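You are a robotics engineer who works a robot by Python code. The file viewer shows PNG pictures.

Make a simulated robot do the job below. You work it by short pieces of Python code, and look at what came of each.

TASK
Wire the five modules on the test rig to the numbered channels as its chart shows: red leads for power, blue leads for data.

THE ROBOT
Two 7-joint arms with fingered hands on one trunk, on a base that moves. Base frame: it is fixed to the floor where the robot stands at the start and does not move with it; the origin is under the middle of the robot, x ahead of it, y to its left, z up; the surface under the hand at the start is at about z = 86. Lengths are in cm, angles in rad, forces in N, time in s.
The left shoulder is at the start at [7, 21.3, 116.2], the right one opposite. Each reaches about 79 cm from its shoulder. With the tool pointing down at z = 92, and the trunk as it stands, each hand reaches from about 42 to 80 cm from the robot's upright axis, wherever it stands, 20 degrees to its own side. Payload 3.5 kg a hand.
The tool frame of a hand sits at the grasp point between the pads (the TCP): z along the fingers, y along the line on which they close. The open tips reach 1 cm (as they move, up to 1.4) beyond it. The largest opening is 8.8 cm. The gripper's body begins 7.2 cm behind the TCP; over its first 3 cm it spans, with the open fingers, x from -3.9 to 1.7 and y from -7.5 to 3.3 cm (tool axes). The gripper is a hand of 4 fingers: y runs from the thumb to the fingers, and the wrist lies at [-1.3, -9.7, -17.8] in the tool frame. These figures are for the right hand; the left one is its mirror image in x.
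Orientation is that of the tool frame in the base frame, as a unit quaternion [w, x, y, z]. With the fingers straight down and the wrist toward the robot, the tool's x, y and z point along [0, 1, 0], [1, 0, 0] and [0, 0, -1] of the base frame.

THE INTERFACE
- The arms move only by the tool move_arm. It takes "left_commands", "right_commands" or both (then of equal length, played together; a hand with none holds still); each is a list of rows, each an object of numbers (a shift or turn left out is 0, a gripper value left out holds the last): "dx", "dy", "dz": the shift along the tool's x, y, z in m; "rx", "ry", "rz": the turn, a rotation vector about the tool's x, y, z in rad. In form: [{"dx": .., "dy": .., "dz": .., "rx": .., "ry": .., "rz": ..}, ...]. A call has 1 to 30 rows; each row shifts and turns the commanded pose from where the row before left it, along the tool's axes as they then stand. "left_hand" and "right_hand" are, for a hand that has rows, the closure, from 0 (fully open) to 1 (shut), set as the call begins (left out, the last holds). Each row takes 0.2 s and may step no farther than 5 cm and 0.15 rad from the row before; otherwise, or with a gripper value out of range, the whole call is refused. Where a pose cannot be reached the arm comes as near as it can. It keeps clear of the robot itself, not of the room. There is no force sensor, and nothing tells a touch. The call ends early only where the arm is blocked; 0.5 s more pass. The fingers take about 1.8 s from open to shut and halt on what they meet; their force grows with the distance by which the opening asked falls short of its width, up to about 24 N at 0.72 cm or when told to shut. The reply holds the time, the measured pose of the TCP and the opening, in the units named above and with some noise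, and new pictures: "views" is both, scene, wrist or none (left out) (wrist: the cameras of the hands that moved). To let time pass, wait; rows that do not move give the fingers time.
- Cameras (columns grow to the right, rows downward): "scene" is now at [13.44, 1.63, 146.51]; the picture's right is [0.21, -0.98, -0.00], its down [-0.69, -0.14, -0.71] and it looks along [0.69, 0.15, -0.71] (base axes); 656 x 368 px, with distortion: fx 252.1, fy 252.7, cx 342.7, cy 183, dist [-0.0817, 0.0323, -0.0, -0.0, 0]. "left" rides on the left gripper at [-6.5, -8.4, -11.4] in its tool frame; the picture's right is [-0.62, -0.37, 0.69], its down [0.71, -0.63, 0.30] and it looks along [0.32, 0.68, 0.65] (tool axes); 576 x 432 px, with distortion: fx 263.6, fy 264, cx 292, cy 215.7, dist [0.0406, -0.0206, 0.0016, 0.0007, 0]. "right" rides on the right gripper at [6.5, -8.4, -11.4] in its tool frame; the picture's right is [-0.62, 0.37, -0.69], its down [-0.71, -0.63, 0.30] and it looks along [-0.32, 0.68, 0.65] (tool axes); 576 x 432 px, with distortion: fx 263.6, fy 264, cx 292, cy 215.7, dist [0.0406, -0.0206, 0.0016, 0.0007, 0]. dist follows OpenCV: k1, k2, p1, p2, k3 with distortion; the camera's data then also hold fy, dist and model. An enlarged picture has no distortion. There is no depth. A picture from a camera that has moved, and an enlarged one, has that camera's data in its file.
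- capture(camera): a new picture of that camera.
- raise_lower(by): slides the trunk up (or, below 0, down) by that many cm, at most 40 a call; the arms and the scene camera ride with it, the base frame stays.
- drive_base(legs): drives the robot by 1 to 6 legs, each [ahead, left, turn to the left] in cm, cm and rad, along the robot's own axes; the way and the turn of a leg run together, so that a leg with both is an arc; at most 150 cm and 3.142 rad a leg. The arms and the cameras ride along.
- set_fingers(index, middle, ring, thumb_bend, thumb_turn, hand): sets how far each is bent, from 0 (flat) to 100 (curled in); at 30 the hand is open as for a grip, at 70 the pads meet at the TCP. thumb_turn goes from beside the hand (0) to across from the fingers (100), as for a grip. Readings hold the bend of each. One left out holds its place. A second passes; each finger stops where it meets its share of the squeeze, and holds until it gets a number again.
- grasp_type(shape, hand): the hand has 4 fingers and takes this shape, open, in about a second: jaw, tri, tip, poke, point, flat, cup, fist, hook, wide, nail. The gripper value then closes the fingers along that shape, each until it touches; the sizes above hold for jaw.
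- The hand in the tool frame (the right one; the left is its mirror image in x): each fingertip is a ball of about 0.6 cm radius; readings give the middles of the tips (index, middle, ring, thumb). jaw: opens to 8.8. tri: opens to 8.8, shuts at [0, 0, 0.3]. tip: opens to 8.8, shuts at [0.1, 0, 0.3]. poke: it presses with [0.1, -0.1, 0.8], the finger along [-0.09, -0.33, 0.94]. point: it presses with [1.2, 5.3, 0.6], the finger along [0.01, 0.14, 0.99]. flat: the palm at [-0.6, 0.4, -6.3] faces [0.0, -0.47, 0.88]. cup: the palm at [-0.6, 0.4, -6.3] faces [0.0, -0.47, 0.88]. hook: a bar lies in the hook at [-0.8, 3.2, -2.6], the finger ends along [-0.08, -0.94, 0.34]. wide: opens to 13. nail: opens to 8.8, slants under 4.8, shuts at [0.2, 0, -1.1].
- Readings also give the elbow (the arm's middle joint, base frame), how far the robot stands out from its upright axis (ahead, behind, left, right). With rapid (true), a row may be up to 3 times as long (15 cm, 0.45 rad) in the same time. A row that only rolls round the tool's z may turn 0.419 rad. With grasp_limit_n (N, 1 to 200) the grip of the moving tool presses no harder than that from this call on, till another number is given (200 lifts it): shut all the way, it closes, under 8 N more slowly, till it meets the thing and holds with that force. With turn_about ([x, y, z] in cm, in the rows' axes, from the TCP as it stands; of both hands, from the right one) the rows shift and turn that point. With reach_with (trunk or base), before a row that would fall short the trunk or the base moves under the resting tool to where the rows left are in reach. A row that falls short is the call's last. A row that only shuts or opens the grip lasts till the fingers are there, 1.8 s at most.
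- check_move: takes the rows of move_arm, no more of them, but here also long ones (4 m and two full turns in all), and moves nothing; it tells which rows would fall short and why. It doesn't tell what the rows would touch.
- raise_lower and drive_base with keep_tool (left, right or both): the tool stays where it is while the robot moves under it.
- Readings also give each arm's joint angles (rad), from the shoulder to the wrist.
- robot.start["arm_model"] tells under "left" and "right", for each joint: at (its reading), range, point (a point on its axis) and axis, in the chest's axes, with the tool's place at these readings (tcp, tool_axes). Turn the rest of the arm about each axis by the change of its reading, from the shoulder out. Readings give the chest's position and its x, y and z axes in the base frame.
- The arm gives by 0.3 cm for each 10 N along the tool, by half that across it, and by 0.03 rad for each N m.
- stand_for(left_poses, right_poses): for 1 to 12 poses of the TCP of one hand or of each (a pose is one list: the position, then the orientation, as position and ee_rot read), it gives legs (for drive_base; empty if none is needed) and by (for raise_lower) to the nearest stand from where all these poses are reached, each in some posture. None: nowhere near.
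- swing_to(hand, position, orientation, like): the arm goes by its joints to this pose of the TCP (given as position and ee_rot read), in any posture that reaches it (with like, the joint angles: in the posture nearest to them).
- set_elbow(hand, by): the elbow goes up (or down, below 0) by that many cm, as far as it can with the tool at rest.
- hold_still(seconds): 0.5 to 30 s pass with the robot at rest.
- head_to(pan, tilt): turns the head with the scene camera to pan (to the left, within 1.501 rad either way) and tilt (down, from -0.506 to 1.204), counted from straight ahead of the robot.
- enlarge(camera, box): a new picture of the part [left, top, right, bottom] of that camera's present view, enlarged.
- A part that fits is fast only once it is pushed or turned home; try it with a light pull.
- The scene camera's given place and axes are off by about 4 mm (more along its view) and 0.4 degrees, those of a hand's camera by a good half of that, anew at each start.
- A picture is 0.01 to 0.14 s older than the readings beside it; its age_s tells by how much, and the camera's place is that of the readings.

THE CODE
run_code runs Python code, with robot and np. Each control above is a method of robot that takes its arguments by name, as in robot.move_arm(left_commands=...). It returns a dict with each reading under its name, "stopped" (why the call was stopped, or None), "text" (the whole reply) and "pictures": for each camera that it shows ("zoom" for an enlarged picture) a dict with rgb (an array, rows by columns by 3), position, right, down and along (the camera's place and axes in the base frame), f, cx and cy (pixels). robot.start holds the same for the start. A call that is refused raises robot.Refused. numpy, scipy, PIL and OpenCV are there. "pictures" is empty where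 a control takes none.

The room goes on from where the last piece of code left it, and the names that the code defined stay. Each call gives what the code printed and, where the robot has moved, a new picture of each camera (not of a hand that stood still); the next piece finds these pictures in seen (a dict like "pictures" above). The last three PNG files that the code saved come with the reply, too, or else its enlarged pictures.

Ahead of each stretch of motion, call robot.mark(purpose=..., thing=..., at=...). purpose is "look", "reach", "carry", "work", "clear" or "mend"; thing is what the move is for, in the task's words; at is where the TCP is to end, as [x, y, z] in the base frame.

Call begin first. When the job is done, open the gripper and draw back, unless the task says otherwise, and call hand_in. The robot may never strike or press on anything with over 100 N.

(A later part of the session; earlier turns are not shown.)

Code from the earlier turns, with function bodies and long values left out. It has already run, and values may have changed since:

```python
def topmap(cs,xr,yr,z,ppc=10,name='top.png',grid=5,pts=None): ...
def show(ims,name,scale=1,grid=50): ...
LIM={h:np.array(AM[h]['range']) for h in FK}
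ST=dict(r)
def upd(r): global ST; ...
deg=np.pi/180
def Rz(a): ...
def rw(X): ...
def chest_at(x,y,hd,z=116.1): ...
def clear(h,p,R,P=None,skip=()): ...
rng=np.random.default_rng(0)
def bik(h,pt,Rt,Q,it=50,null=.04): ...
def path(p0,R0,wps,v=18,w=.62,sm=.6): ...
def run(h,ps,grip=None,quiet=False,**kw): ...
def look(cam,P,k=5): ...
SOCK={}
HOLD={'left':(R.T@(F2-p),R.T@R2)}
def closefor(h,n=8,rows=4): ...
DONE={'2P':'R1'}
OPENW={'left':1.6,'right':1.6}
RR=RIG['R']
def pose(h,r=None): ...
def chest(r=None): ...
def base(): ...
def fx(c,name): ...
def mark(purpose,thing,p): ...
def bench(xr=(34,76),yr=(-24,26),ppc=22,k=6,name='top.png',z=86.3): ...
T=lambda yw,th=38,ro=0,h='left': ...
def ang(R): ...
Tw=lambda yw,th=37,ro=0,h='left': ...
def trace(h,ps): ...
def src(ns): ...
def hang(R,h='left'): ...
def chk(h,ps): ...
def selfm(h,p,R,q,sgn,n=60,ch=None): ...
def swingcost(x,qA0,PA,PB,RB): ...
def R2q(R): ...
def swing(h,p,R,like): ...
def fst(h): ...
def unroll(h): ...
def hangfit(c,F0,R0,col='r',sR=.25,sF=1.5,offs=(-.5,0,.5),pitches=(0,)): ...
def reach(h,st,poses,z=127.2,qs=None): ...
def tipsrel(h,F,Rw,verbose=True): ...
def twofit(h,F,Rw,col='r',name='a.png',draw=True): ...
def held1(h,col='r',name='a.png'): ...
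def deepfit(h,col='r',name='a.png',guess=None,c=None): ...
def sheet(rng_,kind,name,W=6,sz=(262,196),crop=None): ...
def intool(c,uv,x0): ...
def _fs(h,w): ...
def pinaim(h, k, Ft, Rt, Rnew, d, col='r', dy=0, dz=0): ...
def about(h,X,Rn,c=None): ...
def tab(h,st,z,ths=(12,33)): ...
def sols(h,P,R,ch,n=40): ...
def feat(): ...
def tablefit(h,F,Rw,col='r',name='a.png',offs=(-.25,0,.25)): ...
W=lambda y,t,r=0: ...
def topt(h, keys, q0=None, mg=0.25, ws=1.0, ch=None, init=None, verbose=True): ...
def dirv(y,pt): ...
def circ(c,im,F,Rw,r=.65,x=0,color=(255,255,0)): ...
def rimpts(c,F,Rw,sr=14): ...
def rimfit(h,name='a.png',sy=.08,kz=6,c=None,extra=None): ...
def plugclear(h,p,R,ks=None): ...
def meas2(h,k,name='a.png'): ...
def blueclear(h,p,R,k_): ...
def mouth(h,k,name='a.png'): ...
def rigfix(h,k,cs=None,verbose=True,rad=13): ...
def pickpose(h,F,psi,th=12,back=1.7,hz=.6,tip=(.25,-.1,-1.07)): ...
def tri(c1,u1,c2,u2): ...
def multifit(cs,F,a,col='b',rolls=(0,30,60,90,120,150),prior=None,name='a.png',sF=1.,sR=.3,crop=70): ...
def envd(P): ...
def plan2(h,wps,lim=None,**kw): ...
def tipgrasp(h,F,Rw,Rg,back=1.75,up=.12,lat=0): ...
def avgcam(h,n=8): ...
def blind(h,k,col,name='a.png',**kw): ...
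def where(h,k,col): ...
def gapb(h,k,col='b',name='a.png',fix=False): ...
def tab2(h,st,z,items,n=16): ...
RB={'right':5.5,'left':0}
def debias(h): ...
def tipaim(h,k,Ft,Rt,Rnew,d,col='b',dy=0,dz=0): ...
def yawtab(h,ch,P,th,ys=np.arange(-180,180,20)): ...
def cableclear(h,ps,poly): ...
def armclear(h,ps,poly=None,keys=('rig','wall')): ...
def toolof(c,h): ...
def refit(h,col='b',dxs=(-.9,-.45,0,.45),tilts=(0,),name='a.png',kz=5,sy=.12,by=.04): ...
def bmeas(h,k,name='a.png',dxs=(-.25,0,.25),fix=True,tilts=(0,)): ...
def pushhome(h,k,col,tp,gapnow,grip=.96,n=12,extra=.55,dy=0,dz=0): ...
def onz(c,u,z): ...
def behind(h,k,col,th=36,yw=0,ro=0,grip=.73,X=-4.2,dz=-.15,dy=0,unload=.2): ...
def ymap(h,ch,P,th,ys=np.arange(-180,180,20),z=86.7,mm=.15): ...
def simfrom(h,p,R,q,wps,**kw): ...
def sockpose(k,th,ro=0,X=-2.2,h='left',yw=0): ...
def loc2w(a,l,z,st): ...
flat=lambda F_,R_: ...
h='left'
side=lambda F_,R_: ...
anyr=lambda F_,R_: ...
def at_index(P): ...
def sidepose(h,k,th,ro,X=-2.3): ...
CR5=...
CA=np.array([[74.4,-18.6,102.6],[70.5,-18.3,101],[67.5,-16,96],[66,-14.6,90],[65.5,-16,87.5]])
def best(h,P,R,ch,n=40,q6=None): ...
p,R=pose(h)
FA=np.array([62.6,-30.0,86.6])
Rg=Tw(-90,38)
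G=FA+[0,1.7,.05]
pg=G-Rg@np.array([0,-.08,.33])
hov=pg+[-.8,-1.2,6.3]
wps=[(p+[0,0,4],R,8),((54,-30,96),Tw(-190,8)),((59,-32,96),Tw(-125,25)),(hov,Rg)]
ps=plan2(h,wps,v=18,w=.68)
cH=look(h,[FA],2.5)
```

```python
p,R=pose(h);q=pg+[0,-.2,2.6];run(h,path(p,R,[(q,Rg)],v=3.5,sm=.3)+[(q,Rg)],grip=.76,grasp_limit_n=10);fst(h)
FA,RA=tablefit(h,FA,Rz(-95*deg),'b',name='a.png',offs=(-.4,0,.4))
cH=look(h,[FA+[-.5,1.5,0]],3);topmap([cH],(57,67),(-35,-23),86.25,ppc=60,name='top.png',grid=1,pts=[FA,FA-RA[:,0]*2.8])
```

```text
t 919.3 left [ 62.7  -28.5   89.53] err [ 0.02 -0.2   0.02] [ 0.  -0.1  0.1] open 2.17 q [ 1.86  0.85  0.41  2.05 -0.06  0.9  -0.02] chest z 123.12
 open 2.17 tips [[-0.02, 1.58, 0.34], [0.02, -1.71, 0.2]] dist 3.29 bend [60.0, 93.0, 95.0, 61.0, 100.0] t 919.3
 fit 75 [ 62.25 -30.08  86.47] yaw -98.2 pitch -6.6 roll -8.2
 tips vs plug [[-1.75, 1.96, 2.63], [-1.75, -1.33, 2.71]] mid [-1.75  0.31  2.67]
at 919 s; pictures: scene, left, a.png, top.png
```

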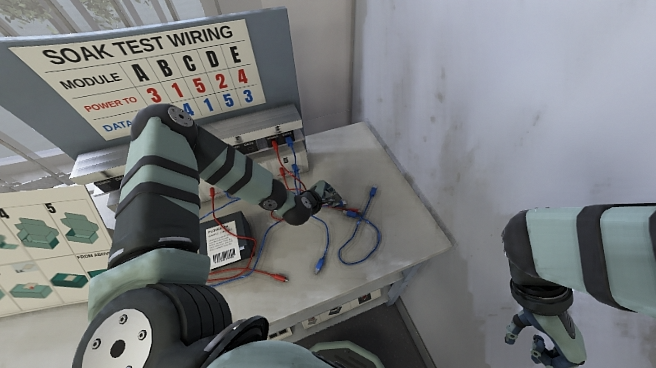

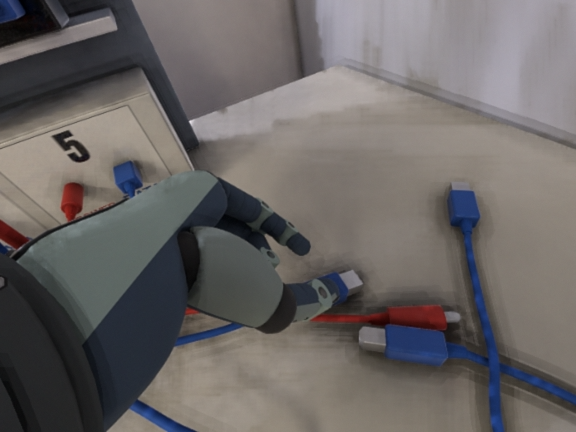

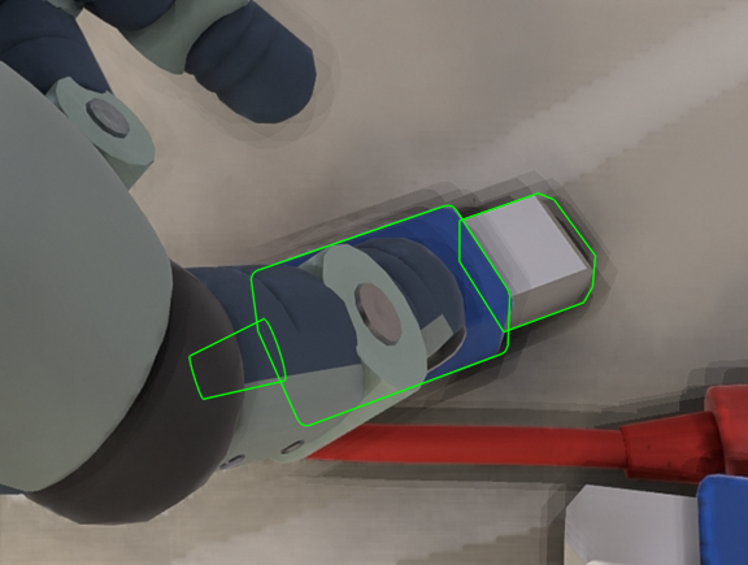

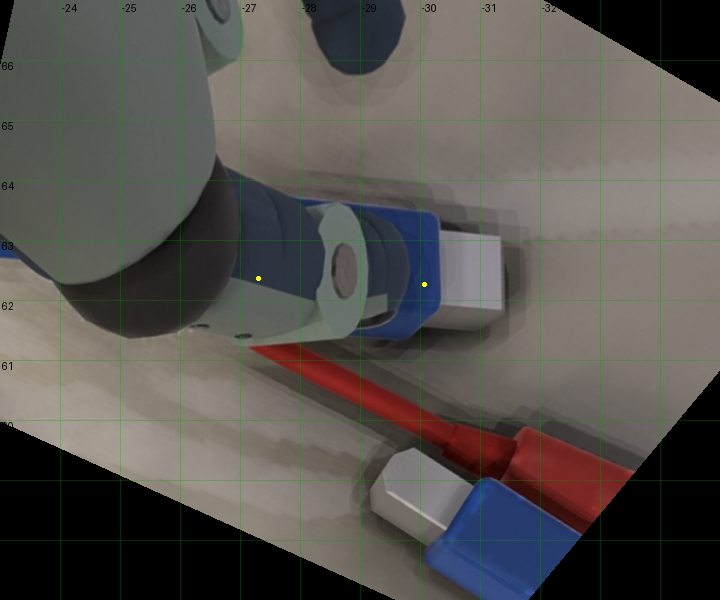

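```python
p,R=pose(h);Rg=Tw(-92,36);pg=tipgrasp(h,FA,RA,Rg,back=1.6,up=-.02)+Rz(-92*deg)[:,1]*.22
run(h,path(p,R,[(pg,Rg)],v=2.5,sm=.3)+[(pg,Rg)]);tipsrel(h,FA,RA);c1=look(h,[FA+[0,1.3,0]],4);show([c1],'b.png',scale=1.3,grid=0)
print((np.array(ST[h+'_fingertips'])[[0,3]]@pose(h)[1].T+pose(h)[0]).round(2))
```

```text
t 921.0 left [ 62.56 -28.04  87.08] err [-0.05  0.31  0.23] [-0.3 -0.1 -0. ] open 2.23 q [ 1.78  0.82  0.41  1.98 -0.12  0.88 -0.07] chest z 123.33
 tips vs plug [[-1.88, 1.81, 0.14], [-1.8, -1.39, 0.35]] mid [-1.84  0.21  0.24]
[[ 64.13 -28.31  86.82]
 [ 60.93 -28.28  87.01]]
at 921 s; pictures: scene, left, b.png
```

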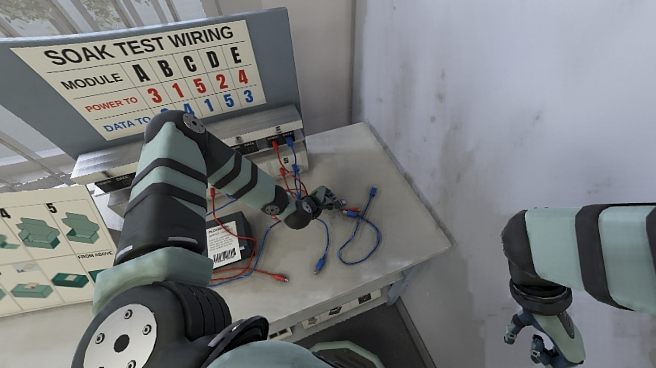

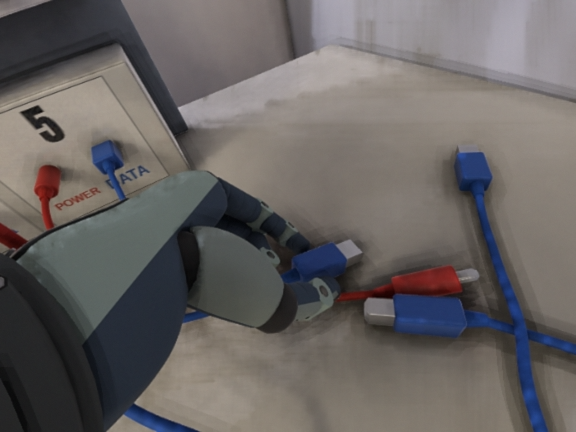

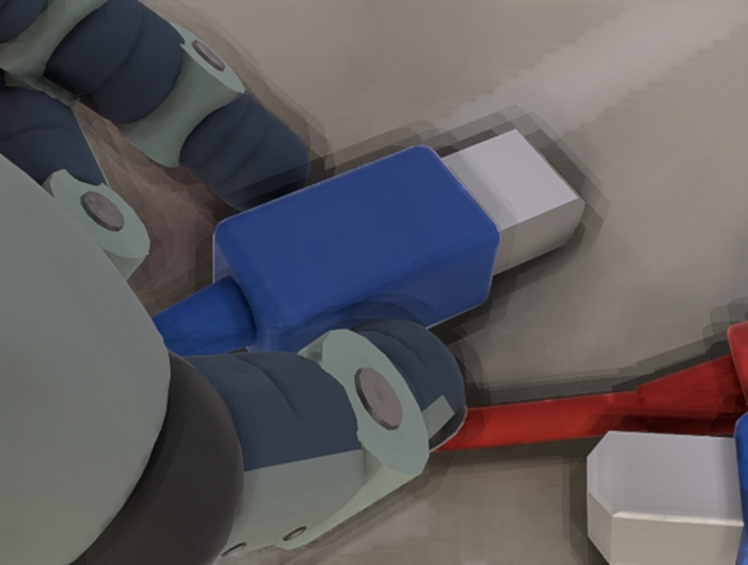

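```python
FA,RA=tablefit(h,FA,RA,'b',name='a.png',offs=(-.2,0,.2));p,R=pose(h)
q=p+Rz(-92*deg)@[.4,.12,-.1];run(h,path(p,R,[(q,R)],v=1.5,sm=.2)+[(q,R)]);tipsrel(h,FA,RA)
closefor(h,8,5);fst(h);p,R=pose(h);print((np.array(ST[h+'_fingertips'])[[0,3]]@R.T+p).round(2))
FA,RA=tablefit(h,FA,RA,'b',name='a.png',offs=(-.2,0,.2));HOLD[h]=(R.T@(FA-p),R.T@RA)
```

```text
fit 120 [ 62.53 -30.02  86.42] yaw -94.8 pitch -10.0 roll -0.9
 tips vs plug [[-1.73, 1.64, 0.08], [-1.85, -1.56, 0.3]] mid [-1.79  0.04  0.19]
t 922.3 left [ 62.65 -28.4   87.33] err [-0.02  0.04  0.35] [ 0.1 -0.2 -0.4] open 2.23 q [ 1.78  0.81  0.42  1.97 -0.1   0.87 -0.05] chest z 123.4
 tips vs plug [[-1.43, 1.72, 0.39], [-1.72, -1.57, 0.32]] mid [-1.57  0.08  0.36]
t 924.0 open 1.01 [-0.12  1.03  0.29 -0.2  -1.42  0.33]
 open 1.01 tips [[-0.12, 1.03, 0.29], [-0.2, -1.42, 0.33]] dist 2.45 bend [66.0, 97.0, 99.0, 64.0, 100.0] t 924.0
[[ 63.6  -28.71  86.93]
 [ 61.15 -28.73  86.94]]
 fit 105 [ 62.6  -30.1   86.43] yaw -95.4 pitch -9.8 roll -1.8
 tips vs plug [[-1.45, 1.01, 0.25], [-1.45, -1.44, 0.28]] mid [-1.45 -0.22  0.26]
at 924 s; pictures: scene, left, a.png
```

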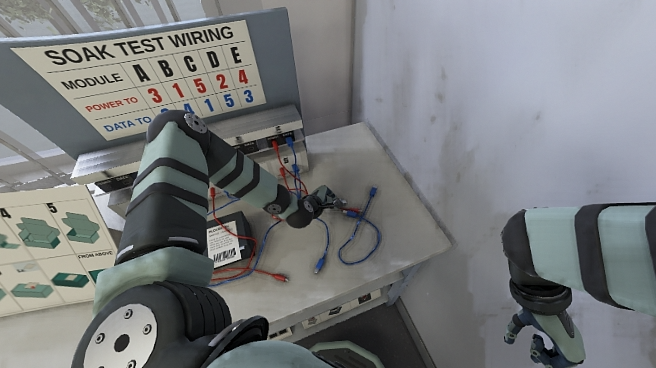

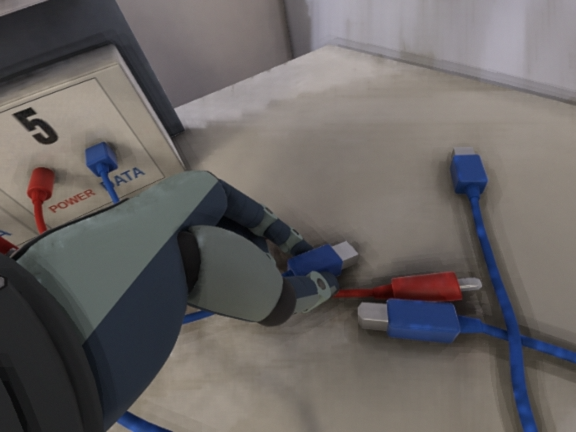

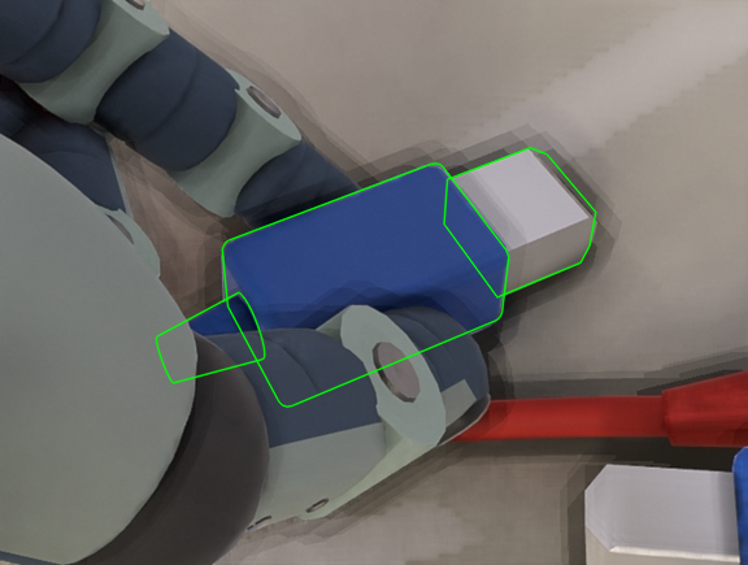

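```python
p,R=pose(h);k='1D';OPENW[h]=1.2;f,Q=HOLD[h];print('tilt',np.arctan2(Q[2,0],-Q[0,0])/deg)
Ri=T(-3,38);qi=rw(SOCK[k]+[-(1.3+1.5+1.45),0,.1])-Ri@np.array([-.1,-.2,.3])
wps=[(p+[-.3,-.3,3.5],Tw(-90,33),6),((59,-27,93),Tw(-72,20)),((58.5,-15,95),Tw(-42,8)),((60,-3,97),Tw(-18,10)),((63.5,10,96.5),Tw(-3,24)),((66,20,94),Tw(2,35)),(qi,Ri,7)]
ps=plan2(h,wps,v=14,w=.55);trace(h,ps);print(cableclear(h,ps,CR5),cableclear(h,ps,CA),plugclear(h,qi,Ri))
```

```text
tilt 46.05157494322762
sim rows 33 err 0.00 margin 0.18 q [ 2.21  0.86 -0.71  1.89  0.42  0.6   1.73] elbow [ 55.   6. 132.] {'rig': (4.4, 40, 32), 'board': (3.0, 11, 31), 'table': (0.8, 46, 0), 'wall': (22.5, 36, 7), 'box': (2.8, 43, 23)} 
check: every row is in reach 
0.54/3 0.53/3 0.50/3 0.47/3 0.44/3 0.42/3 0.28/4 0.25/4 0.25/4 0.26/4 0.27/4 0.30/4 0.29/3 0.27/3 0.24/3 0.22/3 0.20/3 0.19/3 0.18/3 0.18/3 0.19/3 0.21/3 0.23/3 0.27/3 0.31/3 0.36/3 0.41/3 0.45/3 0.50/3 0.55/3 0.60/3 0.62/3 0.62/3
(1.5, 32, 0) (6.3, 32, 0) {'1P': (1.5, 40)}
at 924 s; pictures: scene
```

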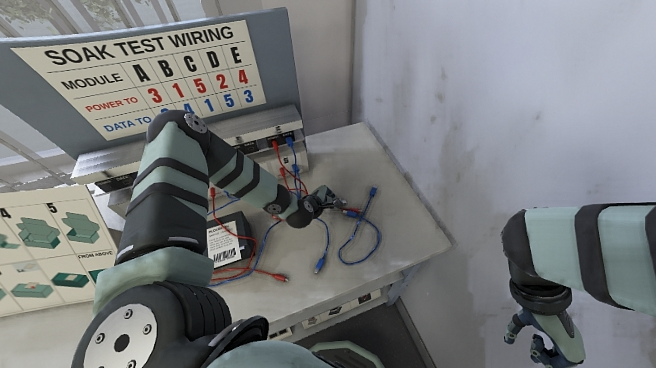

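```python
assert plan2.ok
mark('carry','blue plug to channel 1 data',qi)
ps=path(p,R,wps[:4]+[((62,5,96.8),Tw(-9,19))],v=14,w=.55)
run(h,ps);fst(h)
F2,R2=refit(h,'b',name='a.png',dxs=(-.2,0,.2),tilts=(0,-20,20,40,60,-40))
cs=bench((38,80),(-50,16),ppc=16,k=5,name='top.png')
```

```text
t 928.9 left [62.36  4.7  96.65] err [ 0.36 -0.3  -0.15] [-0.2 -0.   0.2] open 0.98 q [ 2.46  0.72 -0.07  2.33  1.18  0.27  1.84] chest z 123.23
 open 0.98 tips [[-0.02, 1.05, 0.4], [0.05, -1.24, 0.3]] dist 2.29 bend [65.0, 100.0, 100.0, 65.0, 100.0] t 928.9
 refit [131, 131, 131, 130] [-0.83 -0.13  1.48] tilt 49.9 yaw -0.9 yaw -16.1 pitch -30.7 roll 0.2 [[-1.37, 1.16, 0.07], [-1.45, -1.13, 0.1]]
at 929 s; pictures: scene, left, a.png, top.png
```

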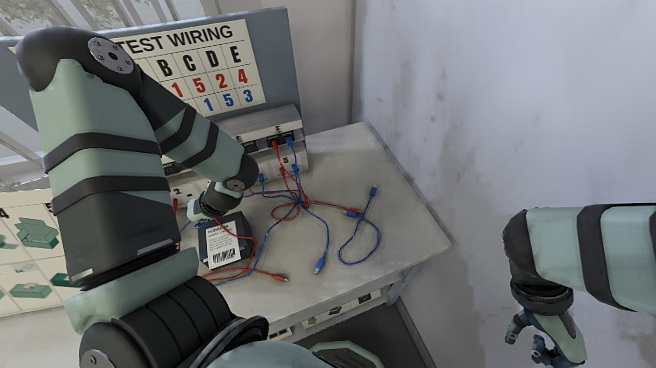

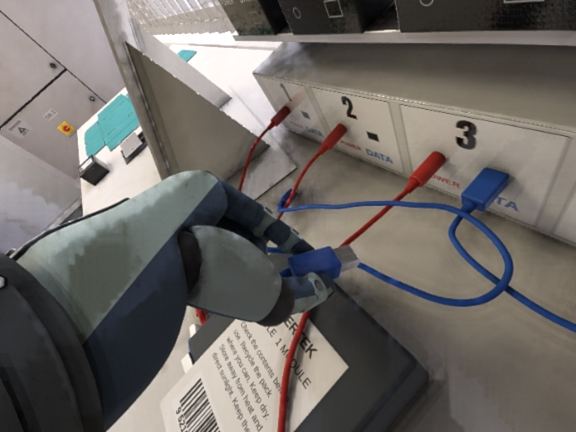

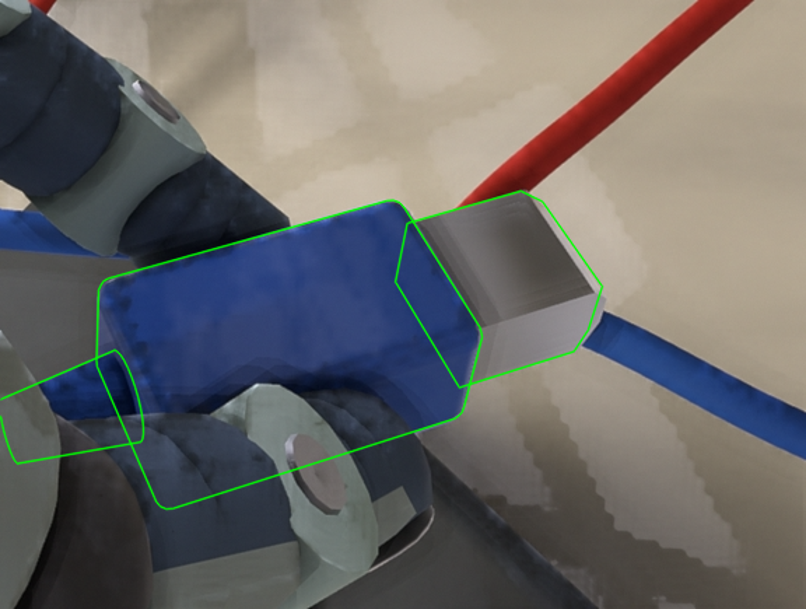

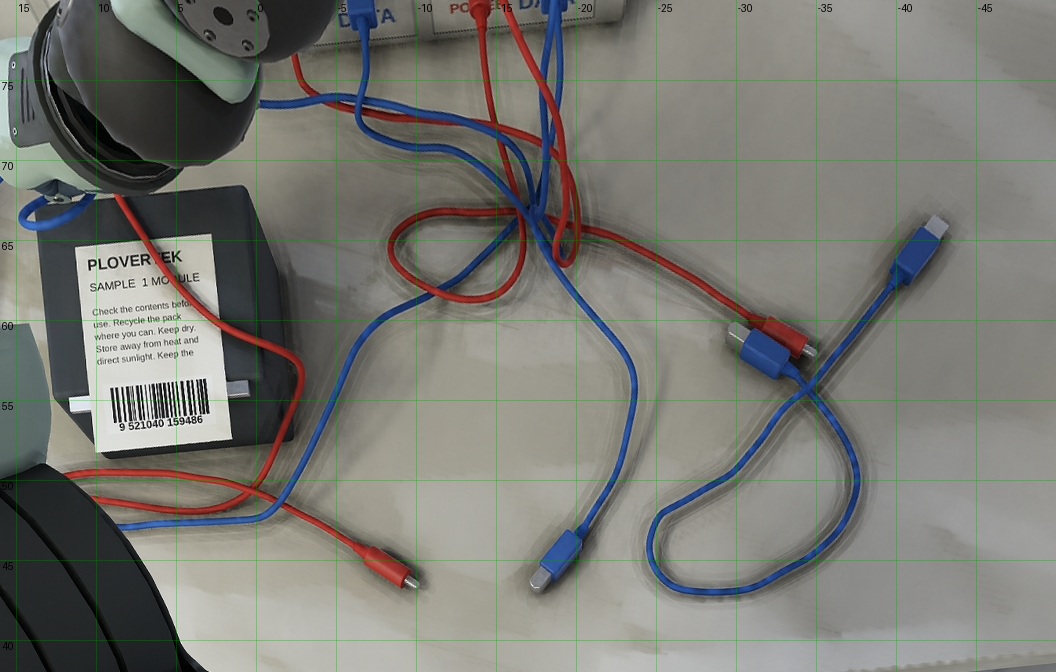

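```python
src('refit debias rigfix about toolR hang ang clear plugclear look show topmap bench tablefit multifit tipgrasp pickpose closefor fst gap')
print(HOLD, RB, DONE, qi, hang(RR.T@Ri,'left'))
print(pose('left'), base(), chest()[0])
```

```text
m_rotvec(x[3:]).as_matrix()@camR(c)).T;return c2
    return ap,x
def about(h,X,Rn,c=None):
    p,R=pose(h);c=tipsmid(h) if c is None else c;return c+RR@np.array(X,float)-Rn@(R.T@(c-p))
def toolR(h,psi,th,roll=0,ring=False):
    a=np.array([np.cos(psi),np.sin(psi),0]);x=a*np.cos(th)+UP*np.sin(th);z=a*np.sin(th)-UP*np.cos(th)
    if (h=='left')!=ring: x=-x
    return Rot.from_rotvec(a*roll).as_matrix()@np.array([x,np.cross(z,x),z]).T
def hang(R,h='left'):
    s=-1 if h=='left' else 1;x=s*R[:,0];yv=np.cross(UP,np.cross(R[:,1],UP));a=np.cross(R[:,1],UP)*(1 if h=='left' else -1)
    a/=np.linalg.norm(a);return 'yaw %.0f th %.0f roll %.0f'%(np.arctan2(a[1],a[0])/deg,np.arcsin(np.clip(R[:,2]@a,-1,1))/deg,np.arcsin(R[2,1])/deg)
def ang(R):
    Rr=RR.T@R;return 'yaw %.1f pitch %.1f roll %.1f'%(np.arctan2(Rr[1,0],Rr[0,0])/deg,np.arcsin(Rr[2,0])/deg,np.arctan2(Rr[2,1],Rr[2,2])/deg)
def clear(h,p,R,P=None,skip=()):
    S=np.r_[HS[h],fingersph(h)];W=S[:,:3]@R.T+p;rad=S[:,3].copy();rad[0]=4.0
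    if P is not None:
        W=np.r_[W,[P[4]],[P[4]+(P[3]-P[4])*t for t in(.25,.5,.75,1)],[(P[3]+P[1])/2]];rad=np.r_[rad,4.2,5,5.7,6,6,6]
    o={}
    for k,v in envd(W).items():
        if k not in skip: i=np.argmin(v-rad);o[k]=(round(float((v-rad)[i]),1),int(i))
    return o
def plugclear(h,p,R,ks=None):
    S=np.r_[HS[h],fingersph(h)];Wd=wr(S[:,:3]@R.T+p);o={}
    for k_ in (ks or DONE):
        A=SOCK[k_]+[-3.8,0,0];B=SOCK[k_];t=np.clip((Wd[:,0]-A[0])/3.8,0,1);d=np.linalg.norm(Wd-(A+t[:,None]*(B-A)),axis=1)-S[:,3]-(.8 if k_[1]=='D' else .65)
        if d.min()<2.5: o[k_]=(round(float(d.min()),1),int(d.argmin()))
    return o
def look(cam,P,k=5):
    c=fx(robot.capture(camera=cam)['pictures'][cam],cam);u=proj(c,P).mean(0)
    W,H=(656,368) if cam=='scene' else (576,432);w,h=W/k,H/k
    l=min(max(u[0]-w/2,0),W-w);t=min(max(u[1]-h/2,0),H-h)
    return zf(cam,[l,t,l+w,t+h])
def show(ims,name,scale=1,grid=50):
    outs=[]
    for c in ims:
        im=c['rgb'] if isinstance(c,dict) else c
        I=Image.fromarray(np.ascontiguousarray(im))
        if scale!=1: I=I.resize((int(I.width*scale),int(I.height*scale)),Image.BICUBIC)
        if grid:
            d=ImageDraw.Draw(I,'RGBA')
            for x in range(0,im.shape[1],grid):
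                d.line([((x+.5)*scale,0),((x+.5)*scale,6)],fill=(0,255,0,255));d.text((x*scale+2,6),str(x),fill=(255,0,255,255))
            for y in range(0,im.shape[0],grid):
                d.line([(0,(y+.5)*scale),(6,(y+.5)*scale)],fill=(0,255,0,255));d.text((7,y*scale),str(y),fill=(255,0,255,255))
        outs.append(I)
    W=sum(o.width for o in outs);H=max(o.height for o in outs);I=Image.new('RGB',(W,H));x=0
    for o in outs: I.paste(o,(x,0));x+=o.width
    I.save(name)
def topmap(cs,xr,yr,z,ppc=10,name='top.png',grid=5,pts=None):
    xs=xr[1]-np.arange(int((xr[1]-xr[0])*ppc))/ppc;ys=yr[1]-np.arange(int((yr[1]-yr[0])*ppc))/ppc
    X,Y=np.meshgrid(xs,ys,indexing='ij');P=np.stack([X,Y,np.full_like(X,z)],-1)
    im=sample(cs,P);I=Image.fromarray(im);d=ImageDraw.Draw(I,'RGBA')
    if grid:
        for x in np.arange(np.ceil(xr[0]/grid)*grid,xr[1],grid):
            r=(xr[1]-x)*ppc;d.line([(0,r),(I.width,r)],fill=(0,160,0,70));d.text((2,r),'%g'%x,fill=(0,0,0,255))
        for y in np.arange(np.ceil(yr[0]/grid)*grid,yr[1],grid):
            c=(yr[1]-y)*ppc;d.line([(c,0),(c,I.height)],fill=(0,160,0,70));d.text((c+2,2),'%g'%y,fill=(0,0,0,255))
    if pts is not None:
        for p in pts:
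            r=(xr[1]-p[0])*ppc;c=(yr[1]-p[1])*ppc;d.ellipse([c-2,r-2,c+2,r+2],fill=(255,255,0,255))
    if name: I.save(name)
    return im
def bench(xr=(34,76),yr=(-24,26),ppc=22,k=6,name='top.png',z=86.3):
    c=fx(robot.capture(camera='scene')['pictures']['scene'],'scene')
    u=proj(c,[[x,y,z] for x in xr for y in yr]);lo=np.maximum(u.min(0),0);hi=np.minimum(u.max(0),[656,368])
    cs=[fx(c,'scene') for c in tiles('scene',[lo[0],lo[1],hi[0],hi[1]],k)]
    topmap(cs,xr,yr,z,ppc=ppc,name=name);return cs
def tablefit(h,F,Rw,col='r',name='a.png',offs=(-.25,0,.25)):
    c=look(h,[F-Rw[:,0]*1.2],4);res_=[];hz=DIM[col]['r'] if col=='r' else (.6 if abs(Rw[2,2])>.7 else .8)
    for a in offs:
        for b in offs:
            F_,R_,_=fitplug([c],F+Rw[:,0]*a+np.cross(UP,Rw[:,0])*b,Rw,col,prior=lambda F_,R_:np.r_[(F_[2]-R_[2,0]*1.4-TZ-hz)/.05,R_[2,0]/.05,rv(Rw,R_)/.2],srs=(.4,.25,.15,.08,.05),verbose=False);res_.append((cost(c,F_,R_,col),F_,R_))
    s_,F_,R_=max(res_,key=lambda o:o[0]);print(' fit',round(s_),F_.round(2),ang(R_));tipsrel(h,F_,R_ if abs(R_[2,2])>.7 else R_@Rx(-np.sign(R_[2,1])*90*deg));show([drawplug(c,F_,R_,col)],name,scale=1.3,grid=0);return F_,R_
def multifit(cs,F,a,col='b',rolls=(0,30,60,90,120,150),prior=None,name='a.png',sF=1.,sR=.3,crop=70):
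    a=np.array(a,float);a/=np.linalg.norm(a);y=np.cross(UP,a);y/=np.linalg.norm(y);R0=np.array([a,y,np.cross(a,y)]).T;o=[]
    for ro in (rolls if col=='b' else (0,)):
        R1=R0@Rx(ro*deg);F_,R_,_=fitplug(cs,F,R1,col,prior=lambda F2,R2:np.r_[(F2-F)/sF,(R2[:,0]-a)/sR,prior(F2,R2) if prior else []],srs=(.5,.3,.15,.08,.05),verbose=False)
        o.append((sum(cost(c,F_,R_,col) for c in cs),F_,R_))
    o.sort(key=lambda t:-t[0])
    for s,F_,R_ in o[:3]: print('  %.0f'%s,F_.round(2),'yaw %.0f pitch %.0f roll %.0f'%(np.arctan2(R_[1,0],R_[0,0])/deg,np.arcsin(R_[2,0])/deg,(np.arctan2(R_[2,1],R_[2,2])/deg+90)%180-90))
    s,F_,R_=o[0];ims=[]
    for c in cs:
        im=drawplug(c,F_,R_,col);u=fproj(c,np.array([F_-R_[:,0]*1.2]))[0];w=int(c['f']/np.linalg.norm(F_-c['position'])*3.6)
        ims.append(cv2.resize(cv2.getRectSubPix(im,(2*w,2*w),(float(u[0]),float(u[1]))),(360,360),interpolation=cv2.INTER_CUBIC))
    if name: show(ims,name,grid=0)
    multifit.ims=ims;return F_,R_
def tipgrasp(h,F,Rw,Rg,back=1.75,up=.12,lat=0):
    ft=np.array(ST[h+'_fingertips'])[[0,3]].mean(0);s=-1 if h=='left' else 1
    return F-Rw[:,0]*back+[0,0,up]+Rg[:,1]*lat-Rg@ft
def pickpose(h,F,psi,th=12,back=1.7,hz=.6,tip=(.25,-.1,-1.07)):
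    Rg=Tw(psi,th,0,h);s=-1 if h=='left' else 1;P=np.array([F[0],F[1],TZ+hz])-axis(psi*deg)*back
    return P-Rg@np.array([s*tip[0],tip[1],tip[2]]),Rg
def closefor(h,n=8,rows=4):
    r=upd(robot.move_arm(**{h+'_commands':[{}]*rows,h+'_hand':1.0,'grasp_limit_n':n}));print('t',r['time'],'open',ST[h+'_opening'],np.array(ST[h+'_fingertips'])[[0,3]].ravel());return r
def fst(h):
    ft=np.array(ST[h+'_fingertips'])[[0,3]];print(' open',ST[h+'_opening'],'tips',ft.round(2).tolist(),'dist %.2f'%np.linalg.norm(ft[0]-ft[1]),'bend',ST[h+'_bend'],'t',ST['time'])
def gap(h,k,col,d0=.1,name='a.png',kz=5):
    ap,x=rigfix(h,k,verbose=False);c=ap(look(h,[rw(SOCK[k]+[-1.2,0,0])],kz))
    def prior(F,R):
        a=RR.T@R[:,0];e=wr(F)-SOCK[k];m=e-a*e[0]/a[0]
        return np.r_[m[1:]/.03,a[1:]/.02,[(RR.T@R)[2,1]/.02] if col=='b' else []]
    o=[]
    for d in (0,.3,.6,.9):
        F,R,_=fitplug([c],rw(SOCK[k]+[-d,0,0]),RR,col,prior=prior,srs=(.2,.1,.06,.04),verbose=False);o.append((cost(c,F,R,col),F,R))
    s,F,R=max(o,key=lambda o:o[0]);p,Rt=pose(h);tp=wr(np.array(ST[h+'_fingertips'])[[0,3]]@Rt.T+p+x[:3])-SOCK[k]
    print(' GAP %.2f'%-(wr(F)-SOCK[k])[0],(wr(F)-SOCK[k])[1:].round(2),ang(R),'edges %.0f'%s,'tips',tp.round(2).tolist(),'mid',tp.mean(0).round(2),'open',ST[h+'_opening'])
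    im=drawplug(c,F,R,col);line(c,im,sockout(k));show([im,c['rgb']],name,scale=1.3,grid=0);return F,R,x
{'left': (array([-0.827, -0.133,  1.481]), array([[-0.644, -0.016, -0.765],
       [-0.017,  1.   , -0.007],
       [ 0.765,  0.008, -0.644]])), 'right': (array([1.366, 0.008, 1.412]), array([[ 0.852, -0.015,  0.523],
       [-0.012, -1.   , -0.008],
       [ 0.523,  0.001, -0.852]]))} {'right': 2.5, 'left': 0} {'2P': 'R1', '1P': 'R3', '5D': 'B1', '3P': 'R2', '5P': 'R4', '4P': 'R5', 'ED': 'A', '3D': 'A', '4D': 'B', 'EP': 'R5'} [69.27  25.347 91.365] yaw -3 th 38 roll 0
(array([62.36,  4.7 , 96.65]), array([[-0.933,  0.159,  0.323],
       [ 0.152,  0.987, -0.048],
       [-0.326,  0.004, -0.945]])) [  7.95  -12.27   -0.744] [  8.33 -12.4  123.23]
at 929 s; pictures: none, as the robot has not moved
```

```python
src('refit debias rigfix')
c=fx(robot.capture(camera='left')['pictures']['left'],'left');s=fx(robot.capture(camera='scene')['pictures']['scene'],'scene')
show([c,s],'a.png',scale=1.3)
cs=bench((36,80),(-20,32),ppc=18,name='top.png')
```

```text
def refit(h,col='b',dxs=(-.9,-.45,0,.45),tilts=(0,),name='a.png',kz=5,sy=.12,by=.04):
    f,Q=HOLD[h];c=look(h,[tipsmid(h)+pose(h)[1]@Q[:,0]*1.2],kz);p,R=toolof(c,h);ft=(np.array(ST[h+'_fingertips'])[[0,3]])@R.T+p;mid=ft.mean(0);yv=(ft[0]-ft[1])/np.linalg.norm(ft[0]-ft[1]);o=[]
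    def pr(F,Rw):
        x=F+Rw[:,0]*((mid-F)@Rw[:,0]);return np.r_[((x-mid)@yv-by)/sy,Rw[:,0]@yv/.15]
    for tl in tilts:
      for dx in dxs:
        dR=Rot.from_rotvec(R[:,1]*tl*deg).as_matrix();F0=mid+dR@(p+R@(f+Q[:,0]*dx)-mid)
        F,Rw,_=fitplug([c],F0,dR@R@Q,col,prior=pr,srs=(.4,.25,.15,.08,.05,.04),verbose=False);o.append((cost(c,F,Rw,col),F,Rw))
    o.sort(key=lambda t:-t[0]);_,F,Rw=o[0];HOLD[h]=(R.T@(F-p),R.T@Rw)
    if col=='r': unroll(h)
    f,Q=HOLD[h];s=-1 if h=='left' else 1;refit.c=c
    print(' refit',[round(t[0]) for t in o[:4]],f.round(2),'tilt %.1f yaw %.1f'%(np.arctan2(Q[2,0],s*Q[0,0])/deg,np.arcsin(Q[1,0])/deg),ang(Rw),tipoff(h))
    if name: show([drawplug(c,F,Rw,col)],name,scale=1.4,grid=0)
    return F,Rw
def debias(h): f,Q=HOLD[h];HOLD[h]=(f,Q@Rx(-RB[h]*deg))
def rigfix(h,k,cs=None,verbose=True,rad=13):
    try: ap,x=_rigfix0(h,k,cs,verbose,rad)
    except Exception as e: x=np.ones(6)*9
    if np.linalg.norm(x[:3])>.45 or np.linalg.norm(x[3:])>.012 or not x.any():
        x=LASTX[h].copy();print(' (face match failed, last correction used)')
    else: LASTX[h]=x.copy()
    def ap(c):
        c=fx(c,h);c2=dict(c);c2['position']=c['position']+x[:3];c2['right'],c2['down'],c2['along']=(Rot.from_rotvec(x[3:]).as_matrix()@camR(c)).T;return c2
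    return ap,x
at 929 s; pictures: a.png, top.png
```

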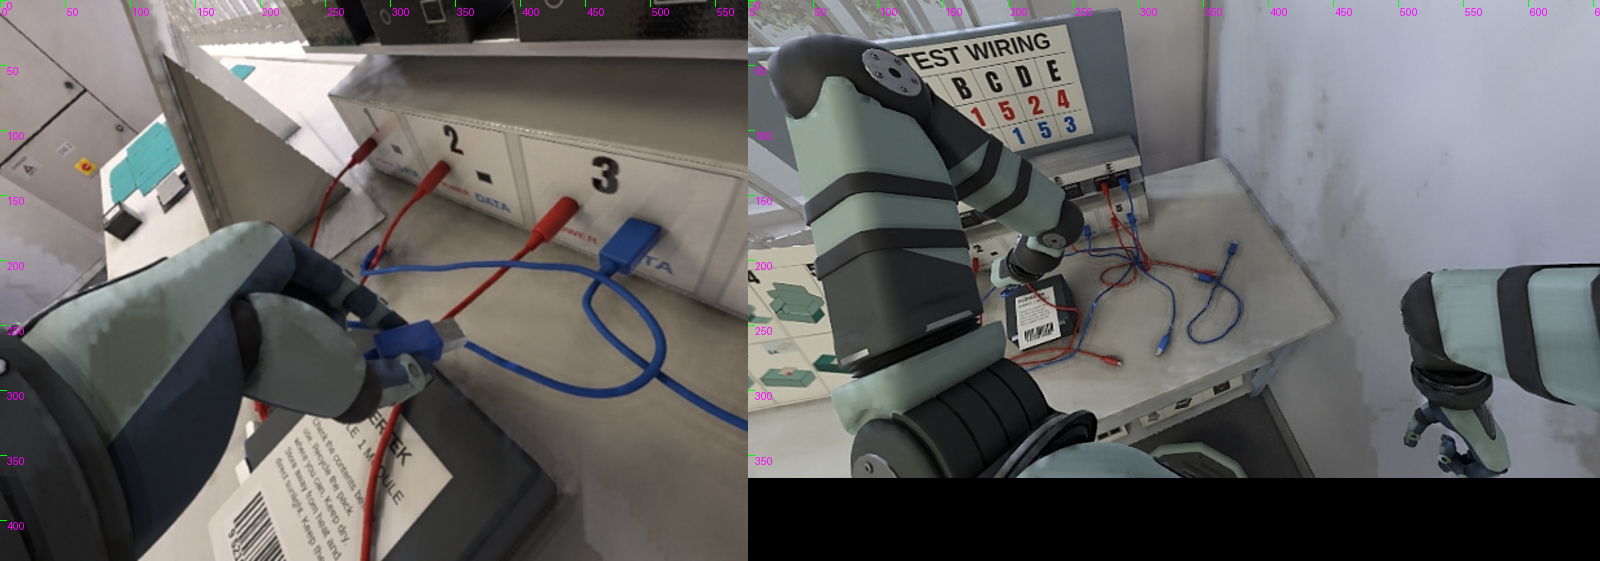

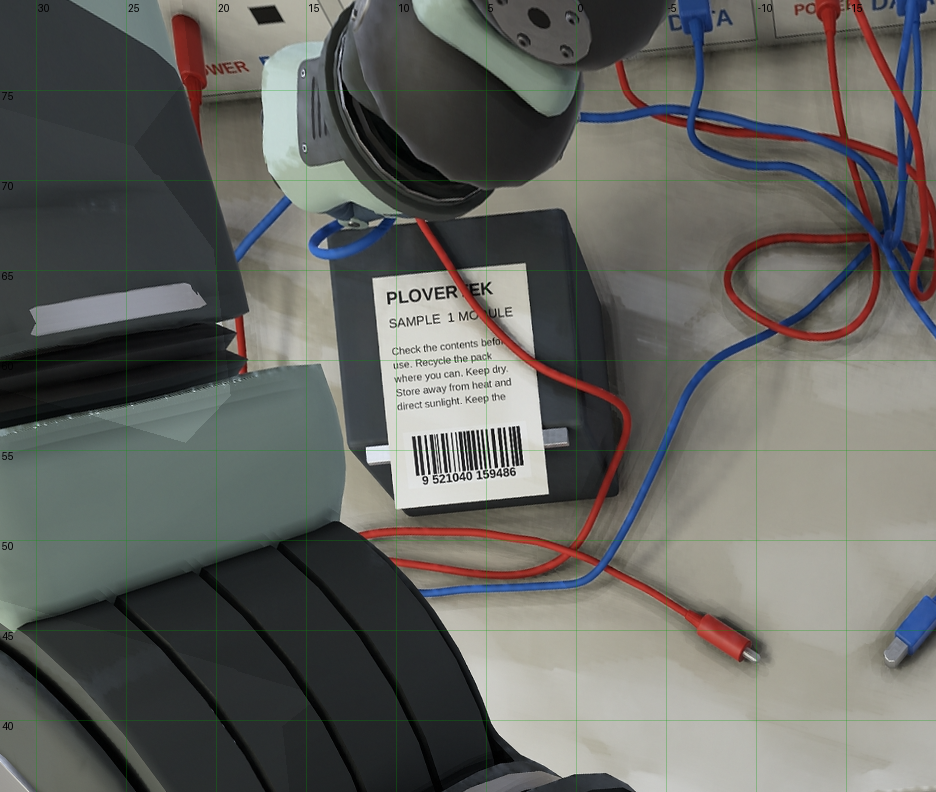

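```python
h='left';k='1D'
f,Q=HOLD[h]
for yw in (-10,-3,0):
  for th in (38,44,48):
    R_=T(yw,th);
    for d in (3.5,0.6):
        F=rw(SOCK[k]+[-d,0,0]);q_=F-R_@f
        print(yw,th,d,q_.round(1),clear(h,q_,R_,None,('wall',)),plugclear(h,q_,R_),ang(R_@Q))
Ri=T(-2,45);qi=rw(SOCK[k]+[-3.3,0,.1])-Ri@f
ps=plan2(h,[((63.5,10,96.5),Tw(-3,24)),((66,20,94.3),Tw(2,38)),(qi,Ri,7)],v=11)
```

```text
-10 38 3.5 [68.7 25.5 91.7] {'rig': (4.7, 40), 'board': (1.4, 11), 'table': (5.3, 46), 'box': (8.4, 22)} {'1P': (1.6, 40)} yaw -11.0 pitch -11.9 roll 0.2
-10 38 0.6 [71.6 25.8 91.7] {'rig': (1.8, 40), 'board': (2.4, 10), 'table': (5.3, 46), 'box': (8.5, 22)} {'1P': (0.3, 46)} yaw -11.0 pitch -11.9 roll 0.2
-10 44 3.5 [68.7 25.5 91.6] {'rig': (4.9, 40), 'board': (1.4, 11), 'table': (4.8, 46), 'box': (7.9, 22)} {'1P': (1.6, 40)} yaw -11.0 pitch -5.9 roll 0.3
-10 44 0.6 [71.6 25.8 91.6] {'rig': (2.0, 40), 'board': (2.3, 10), 'table': (4.8, 46), 'box': (8.0, 22)} {'1P': (0.1, 46)} yaw -11.0 pitch -5.9 roll 0.3
-10 48 3.5 [68.7 25.5 91.5] {'rig': (4.9, 40), 'board': (1.4, 11), 'table': (4.5, 46), 'box': (7.4, 0)} {'1P': (1.6, 40)} yaw -10.9 pitch -1.9 roll 0.3
-10 48 0.6 [71.5 25.8 91.5] {'rig': (2.0, 40), 'board': (2.3, 10), 'table': (4.5, 46), 'box': (7.5, 0)} {'1P': (-0.0, 46)} yaw -10.9 pitch -1.9 roll 0.3
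-3 38 3.5 [68.7 25.3 91.7] {'rig': (5.0, 40), 'board': (2.8, 11), 'table': (5.3, 46), 'box': (7.4, 22)} {'1P': (2.0, 40)} yaw -4.0 pitch -11.9 roll 0.2
-3 38 0.6 [71.6 25.6 91.7] {'rig': (2.1, 40), 'board': (3.7, 11), 'table': (5.3, 46), 'box': (7.6, 20)} {'1P': (0.8, 45)} yaw -4.0 pitch -11.9 roll 0.2
-3 44 3.5 [68.7 25.3 91.6] {'rig': (5.1, 40), 'board': (2.9, 9), 'table': (4.8, 46), 'box': (6.8, 22)} {'1P': (1.9, 40)} yaw -4.0 pitch -5.9 roll 0.3
-3 44 0.6 [71.5 25.6 91.6] {'rig': (2.2, 40), 'board': (3.7, 11), 'table': (4.8, 46), 'box': (7.0, 22)} {'1P': (0.5, 45)} yaw -4.0 pitch -5.9 roll 0.3
-3 48 3.5 [68.6 25.3 91.5] {'rig': (5.2, 43), 'board': (2.9, 9), 'table': (4.5, 46), 'box': (6.3, 0)} {'1P': (1.9, 40)} yaw -3.9 pitch -1.9 roll 0.3
-3 48 0.6 [71.5 25.6 91.5] {'rig': (2.3, 43), 'board': (3.7, 11), 'table': (4.5, 46), 'box': (6.3, 0)} {'1P': (0.4, 45)} yaw -3.9 pitch -1.9 roll 0.3
0 38 3.5 [68.7 25.2 91.7] {'rig': (4.6, 36), 'board': (3.4, 9), 'table': (5.3, 46), 'box': (7.0, 22)} {'1P': (2.1, 40)} yaw -1.0 pitch -11.9 roll 0.2
0 38 0.6 [71.6 25.5 91.7] {'rig': (1.7, 36), 'board': (4.3, 11), 'table': (5.3, 46), 'box': (7.2, 20)} {'1P': (0.9, 45)} yaw -1.0 pitch -11.9 roll 0.2
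0 44 3.5 [68.7 25.2 91.6] {'rig': (5.0, 43), 'board': (3.5, 9), 'table': (4.8, 46), 'box': (6.3, 22)} {'1P': (2.1, 40)} yaw -1.0 pitch -5.9 roll 0.3
0 44 0.6 [71.5 25.5 91.6] {'rig': (2.1, 43), 'board': (4.3, 11), 'table': (4.8, 46), 'box': (6.5, 20)} {'1P': (0.7, 45)} yaw -1.0 pitch -5.9 roll 0.3
0 48 3.5 [68.6 25.2 91.5] {'rig': (5.1, 43), 'board': (3.6, 9), 'table': (4.5, 46), 'box': (5.9, 22)} {'1P': (2.1, 40)} yaw -0.9 pitch -1.9 roll 0.3
0 48 0.6 [71.5 25.5 91.5] {'rig': (2.2, 43), 'board': (4.3, 11), 'table': (4.5, 46), 'box': (5.9, 0)} {'1P': (0.6, 45)} yaw -0.9 pitch -1.9 roll 0.3
sim rows 15 err 0.00 margin 0.20 q [ 2.19  0.91 -0.65  1.92  0.53  0.76  1.86] elbow [ 55.   7. 131.] {'rig': (4.9, 43, 14), 'board': (3.1, 9, 14), 'table': (4.8, 46, 14), 'wall': (43.7, 49, 0), 'box': (2.8, 43, 4)} 
check: every row is in reach
at 929 s; pictures: scene
```

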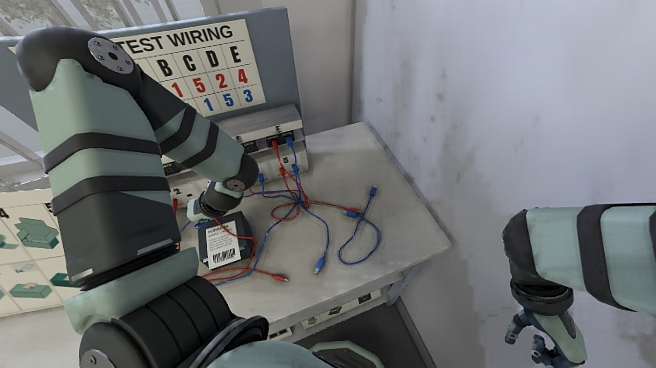

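```python
Ri=T(0,46);qi=rw(SOCK[k]+[-3.0,0,.1])-Ri@f
ps=plan2(h,[((63.5,10,96.5),Tw(-3,24)),((66,20,94.3),Tw(3,38)),(qi,Ri,7)],v=11)
if plan2.ok:
    mark('carry','blue lead: plug to channel 1 DATA',qi);run(h,ps+[ps[-1]]);fst(h)
    Ft,Rt=bmeas(h,k,tilts=(-10,0,10))
```

```text
sim rows 16 err 0.00 margin 0.20 q [ 2.17  0.92 -0.6   1.9   0.6   0.74  1.92] elbow [ 55.   7. 131.] {'rig': (4.6, 43, 14), 'board': (3.6, 9, 14), 'table': (4.7, 46, 15), 'wall': (43.7, 49, 0), 'box': (2.9, 43, 4)} 
check: every row is in reach 
t 932.6 left [69.24 25.34 91.66] err [0.1  0.09 0.04] [0.  0.3 0.2] open 0.98 q [ 2.58  1.13 -0.7   1.91  0.75  0.83  1.67] chest z 123.0
 open 0.98 tips [[-0.02, 1.05, 0.4], [0.05, -1.24, 0.3]] dist 2.29 bend [65.0, 100.0, 100.0, 65.0, 100.0] t 932.6
 rigfix n 8 shift(rig) [-0.001  0.073  0.159] rot [-0.117 -0.091 -0.104] resid [0.01 0.03 0.02 0.01 0.01 0.01 0.   0.  ]
 refit [109, 109, 109, 109] [-0.83 -0.09  1.55] tilt 49.2 yaw -0.8 yaw -1.1 pitch -3.5 roll -0.1 [[-1.42, 1.12, 0.15], [-1.51, -1.17, 0.15]]
 front [-2.95  0.27  0.14] tip [-1.65  0.24  0.07] yaw -1.2 pitch -3.4 roll -0.3 hand yaw -0 th 46 roll 0
at 933 s; pictures: scene, left, a.png
```

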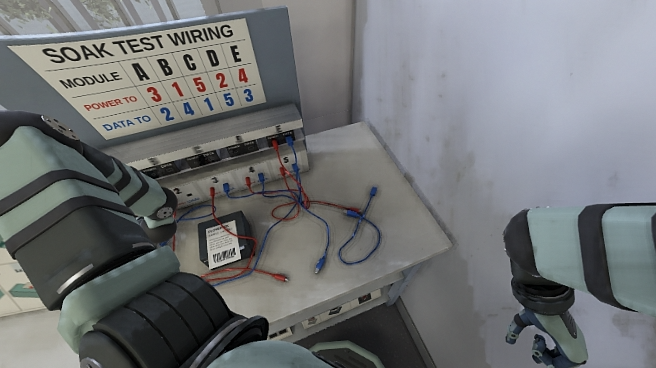

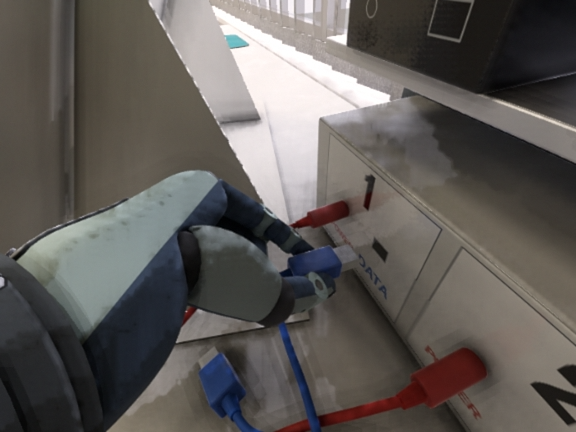

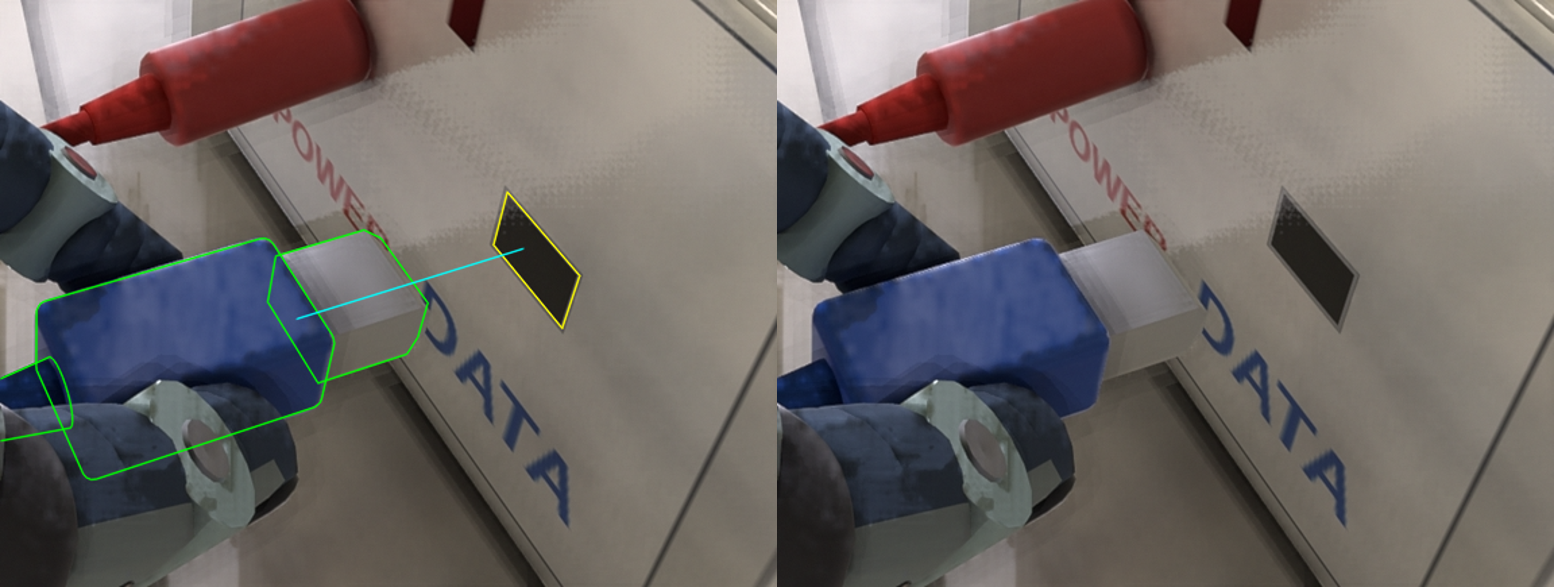

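```python
Rn=T(1,49);q=tipaim(h,k,Ft,Rt,Rn,.3)
print(q,clear(h,q,Rn,None,('wall',)),plugclear(h,q,Rn))
mark('work','blue plug into channel 1 DATA',q)
p,R=pose(h);run(h,path(p,R,[(q,Rn)],v=2.5,sm=.3)+[(q,Rn)])
Ft,Rt=bmeas(h,k)
```

```text
[70.587 25.175 91.423] {'rig': (3.1, 43), 'board': (4.4, 9), 'table': (4.4, 46), 'box': (5.5, 0)} {'1P': (1.1, 45)}
t 933.8 left [70.53 25.16 91.34] err [-0.06 -0.01 -0.08] [ 0.2 -0.1 -0.3] open 0.98 q [ 2.56  1.2  -0.63  1.85  0.82  0.87  1.7 ] chest z 123.0
 rigfix n 7 shift(rig) [-0.093  0.186 -0.044] rot [-0.024  0.079 -0.209] resid [0.01 0.05 0.11 0.   0.   0.   0.01]
 refit [102, 102, 102] [-0.82 -0.09  1.57] tilt 49.8 yaw -1.0 yaw -0.1 pitch -0.5 roll -1.5 [[-1.42, 1.11, 0.17], [-1.51, -1.18, 0.13]]
 front [-1.56  0.03 -0.01] tip [-0.26  0.03 -0.02] yaw -0.3 pitch -0.6 roll -1.5 hand yaw 1 th 49 roll -0
at 934 s; pictures: scene, left, a.png
```

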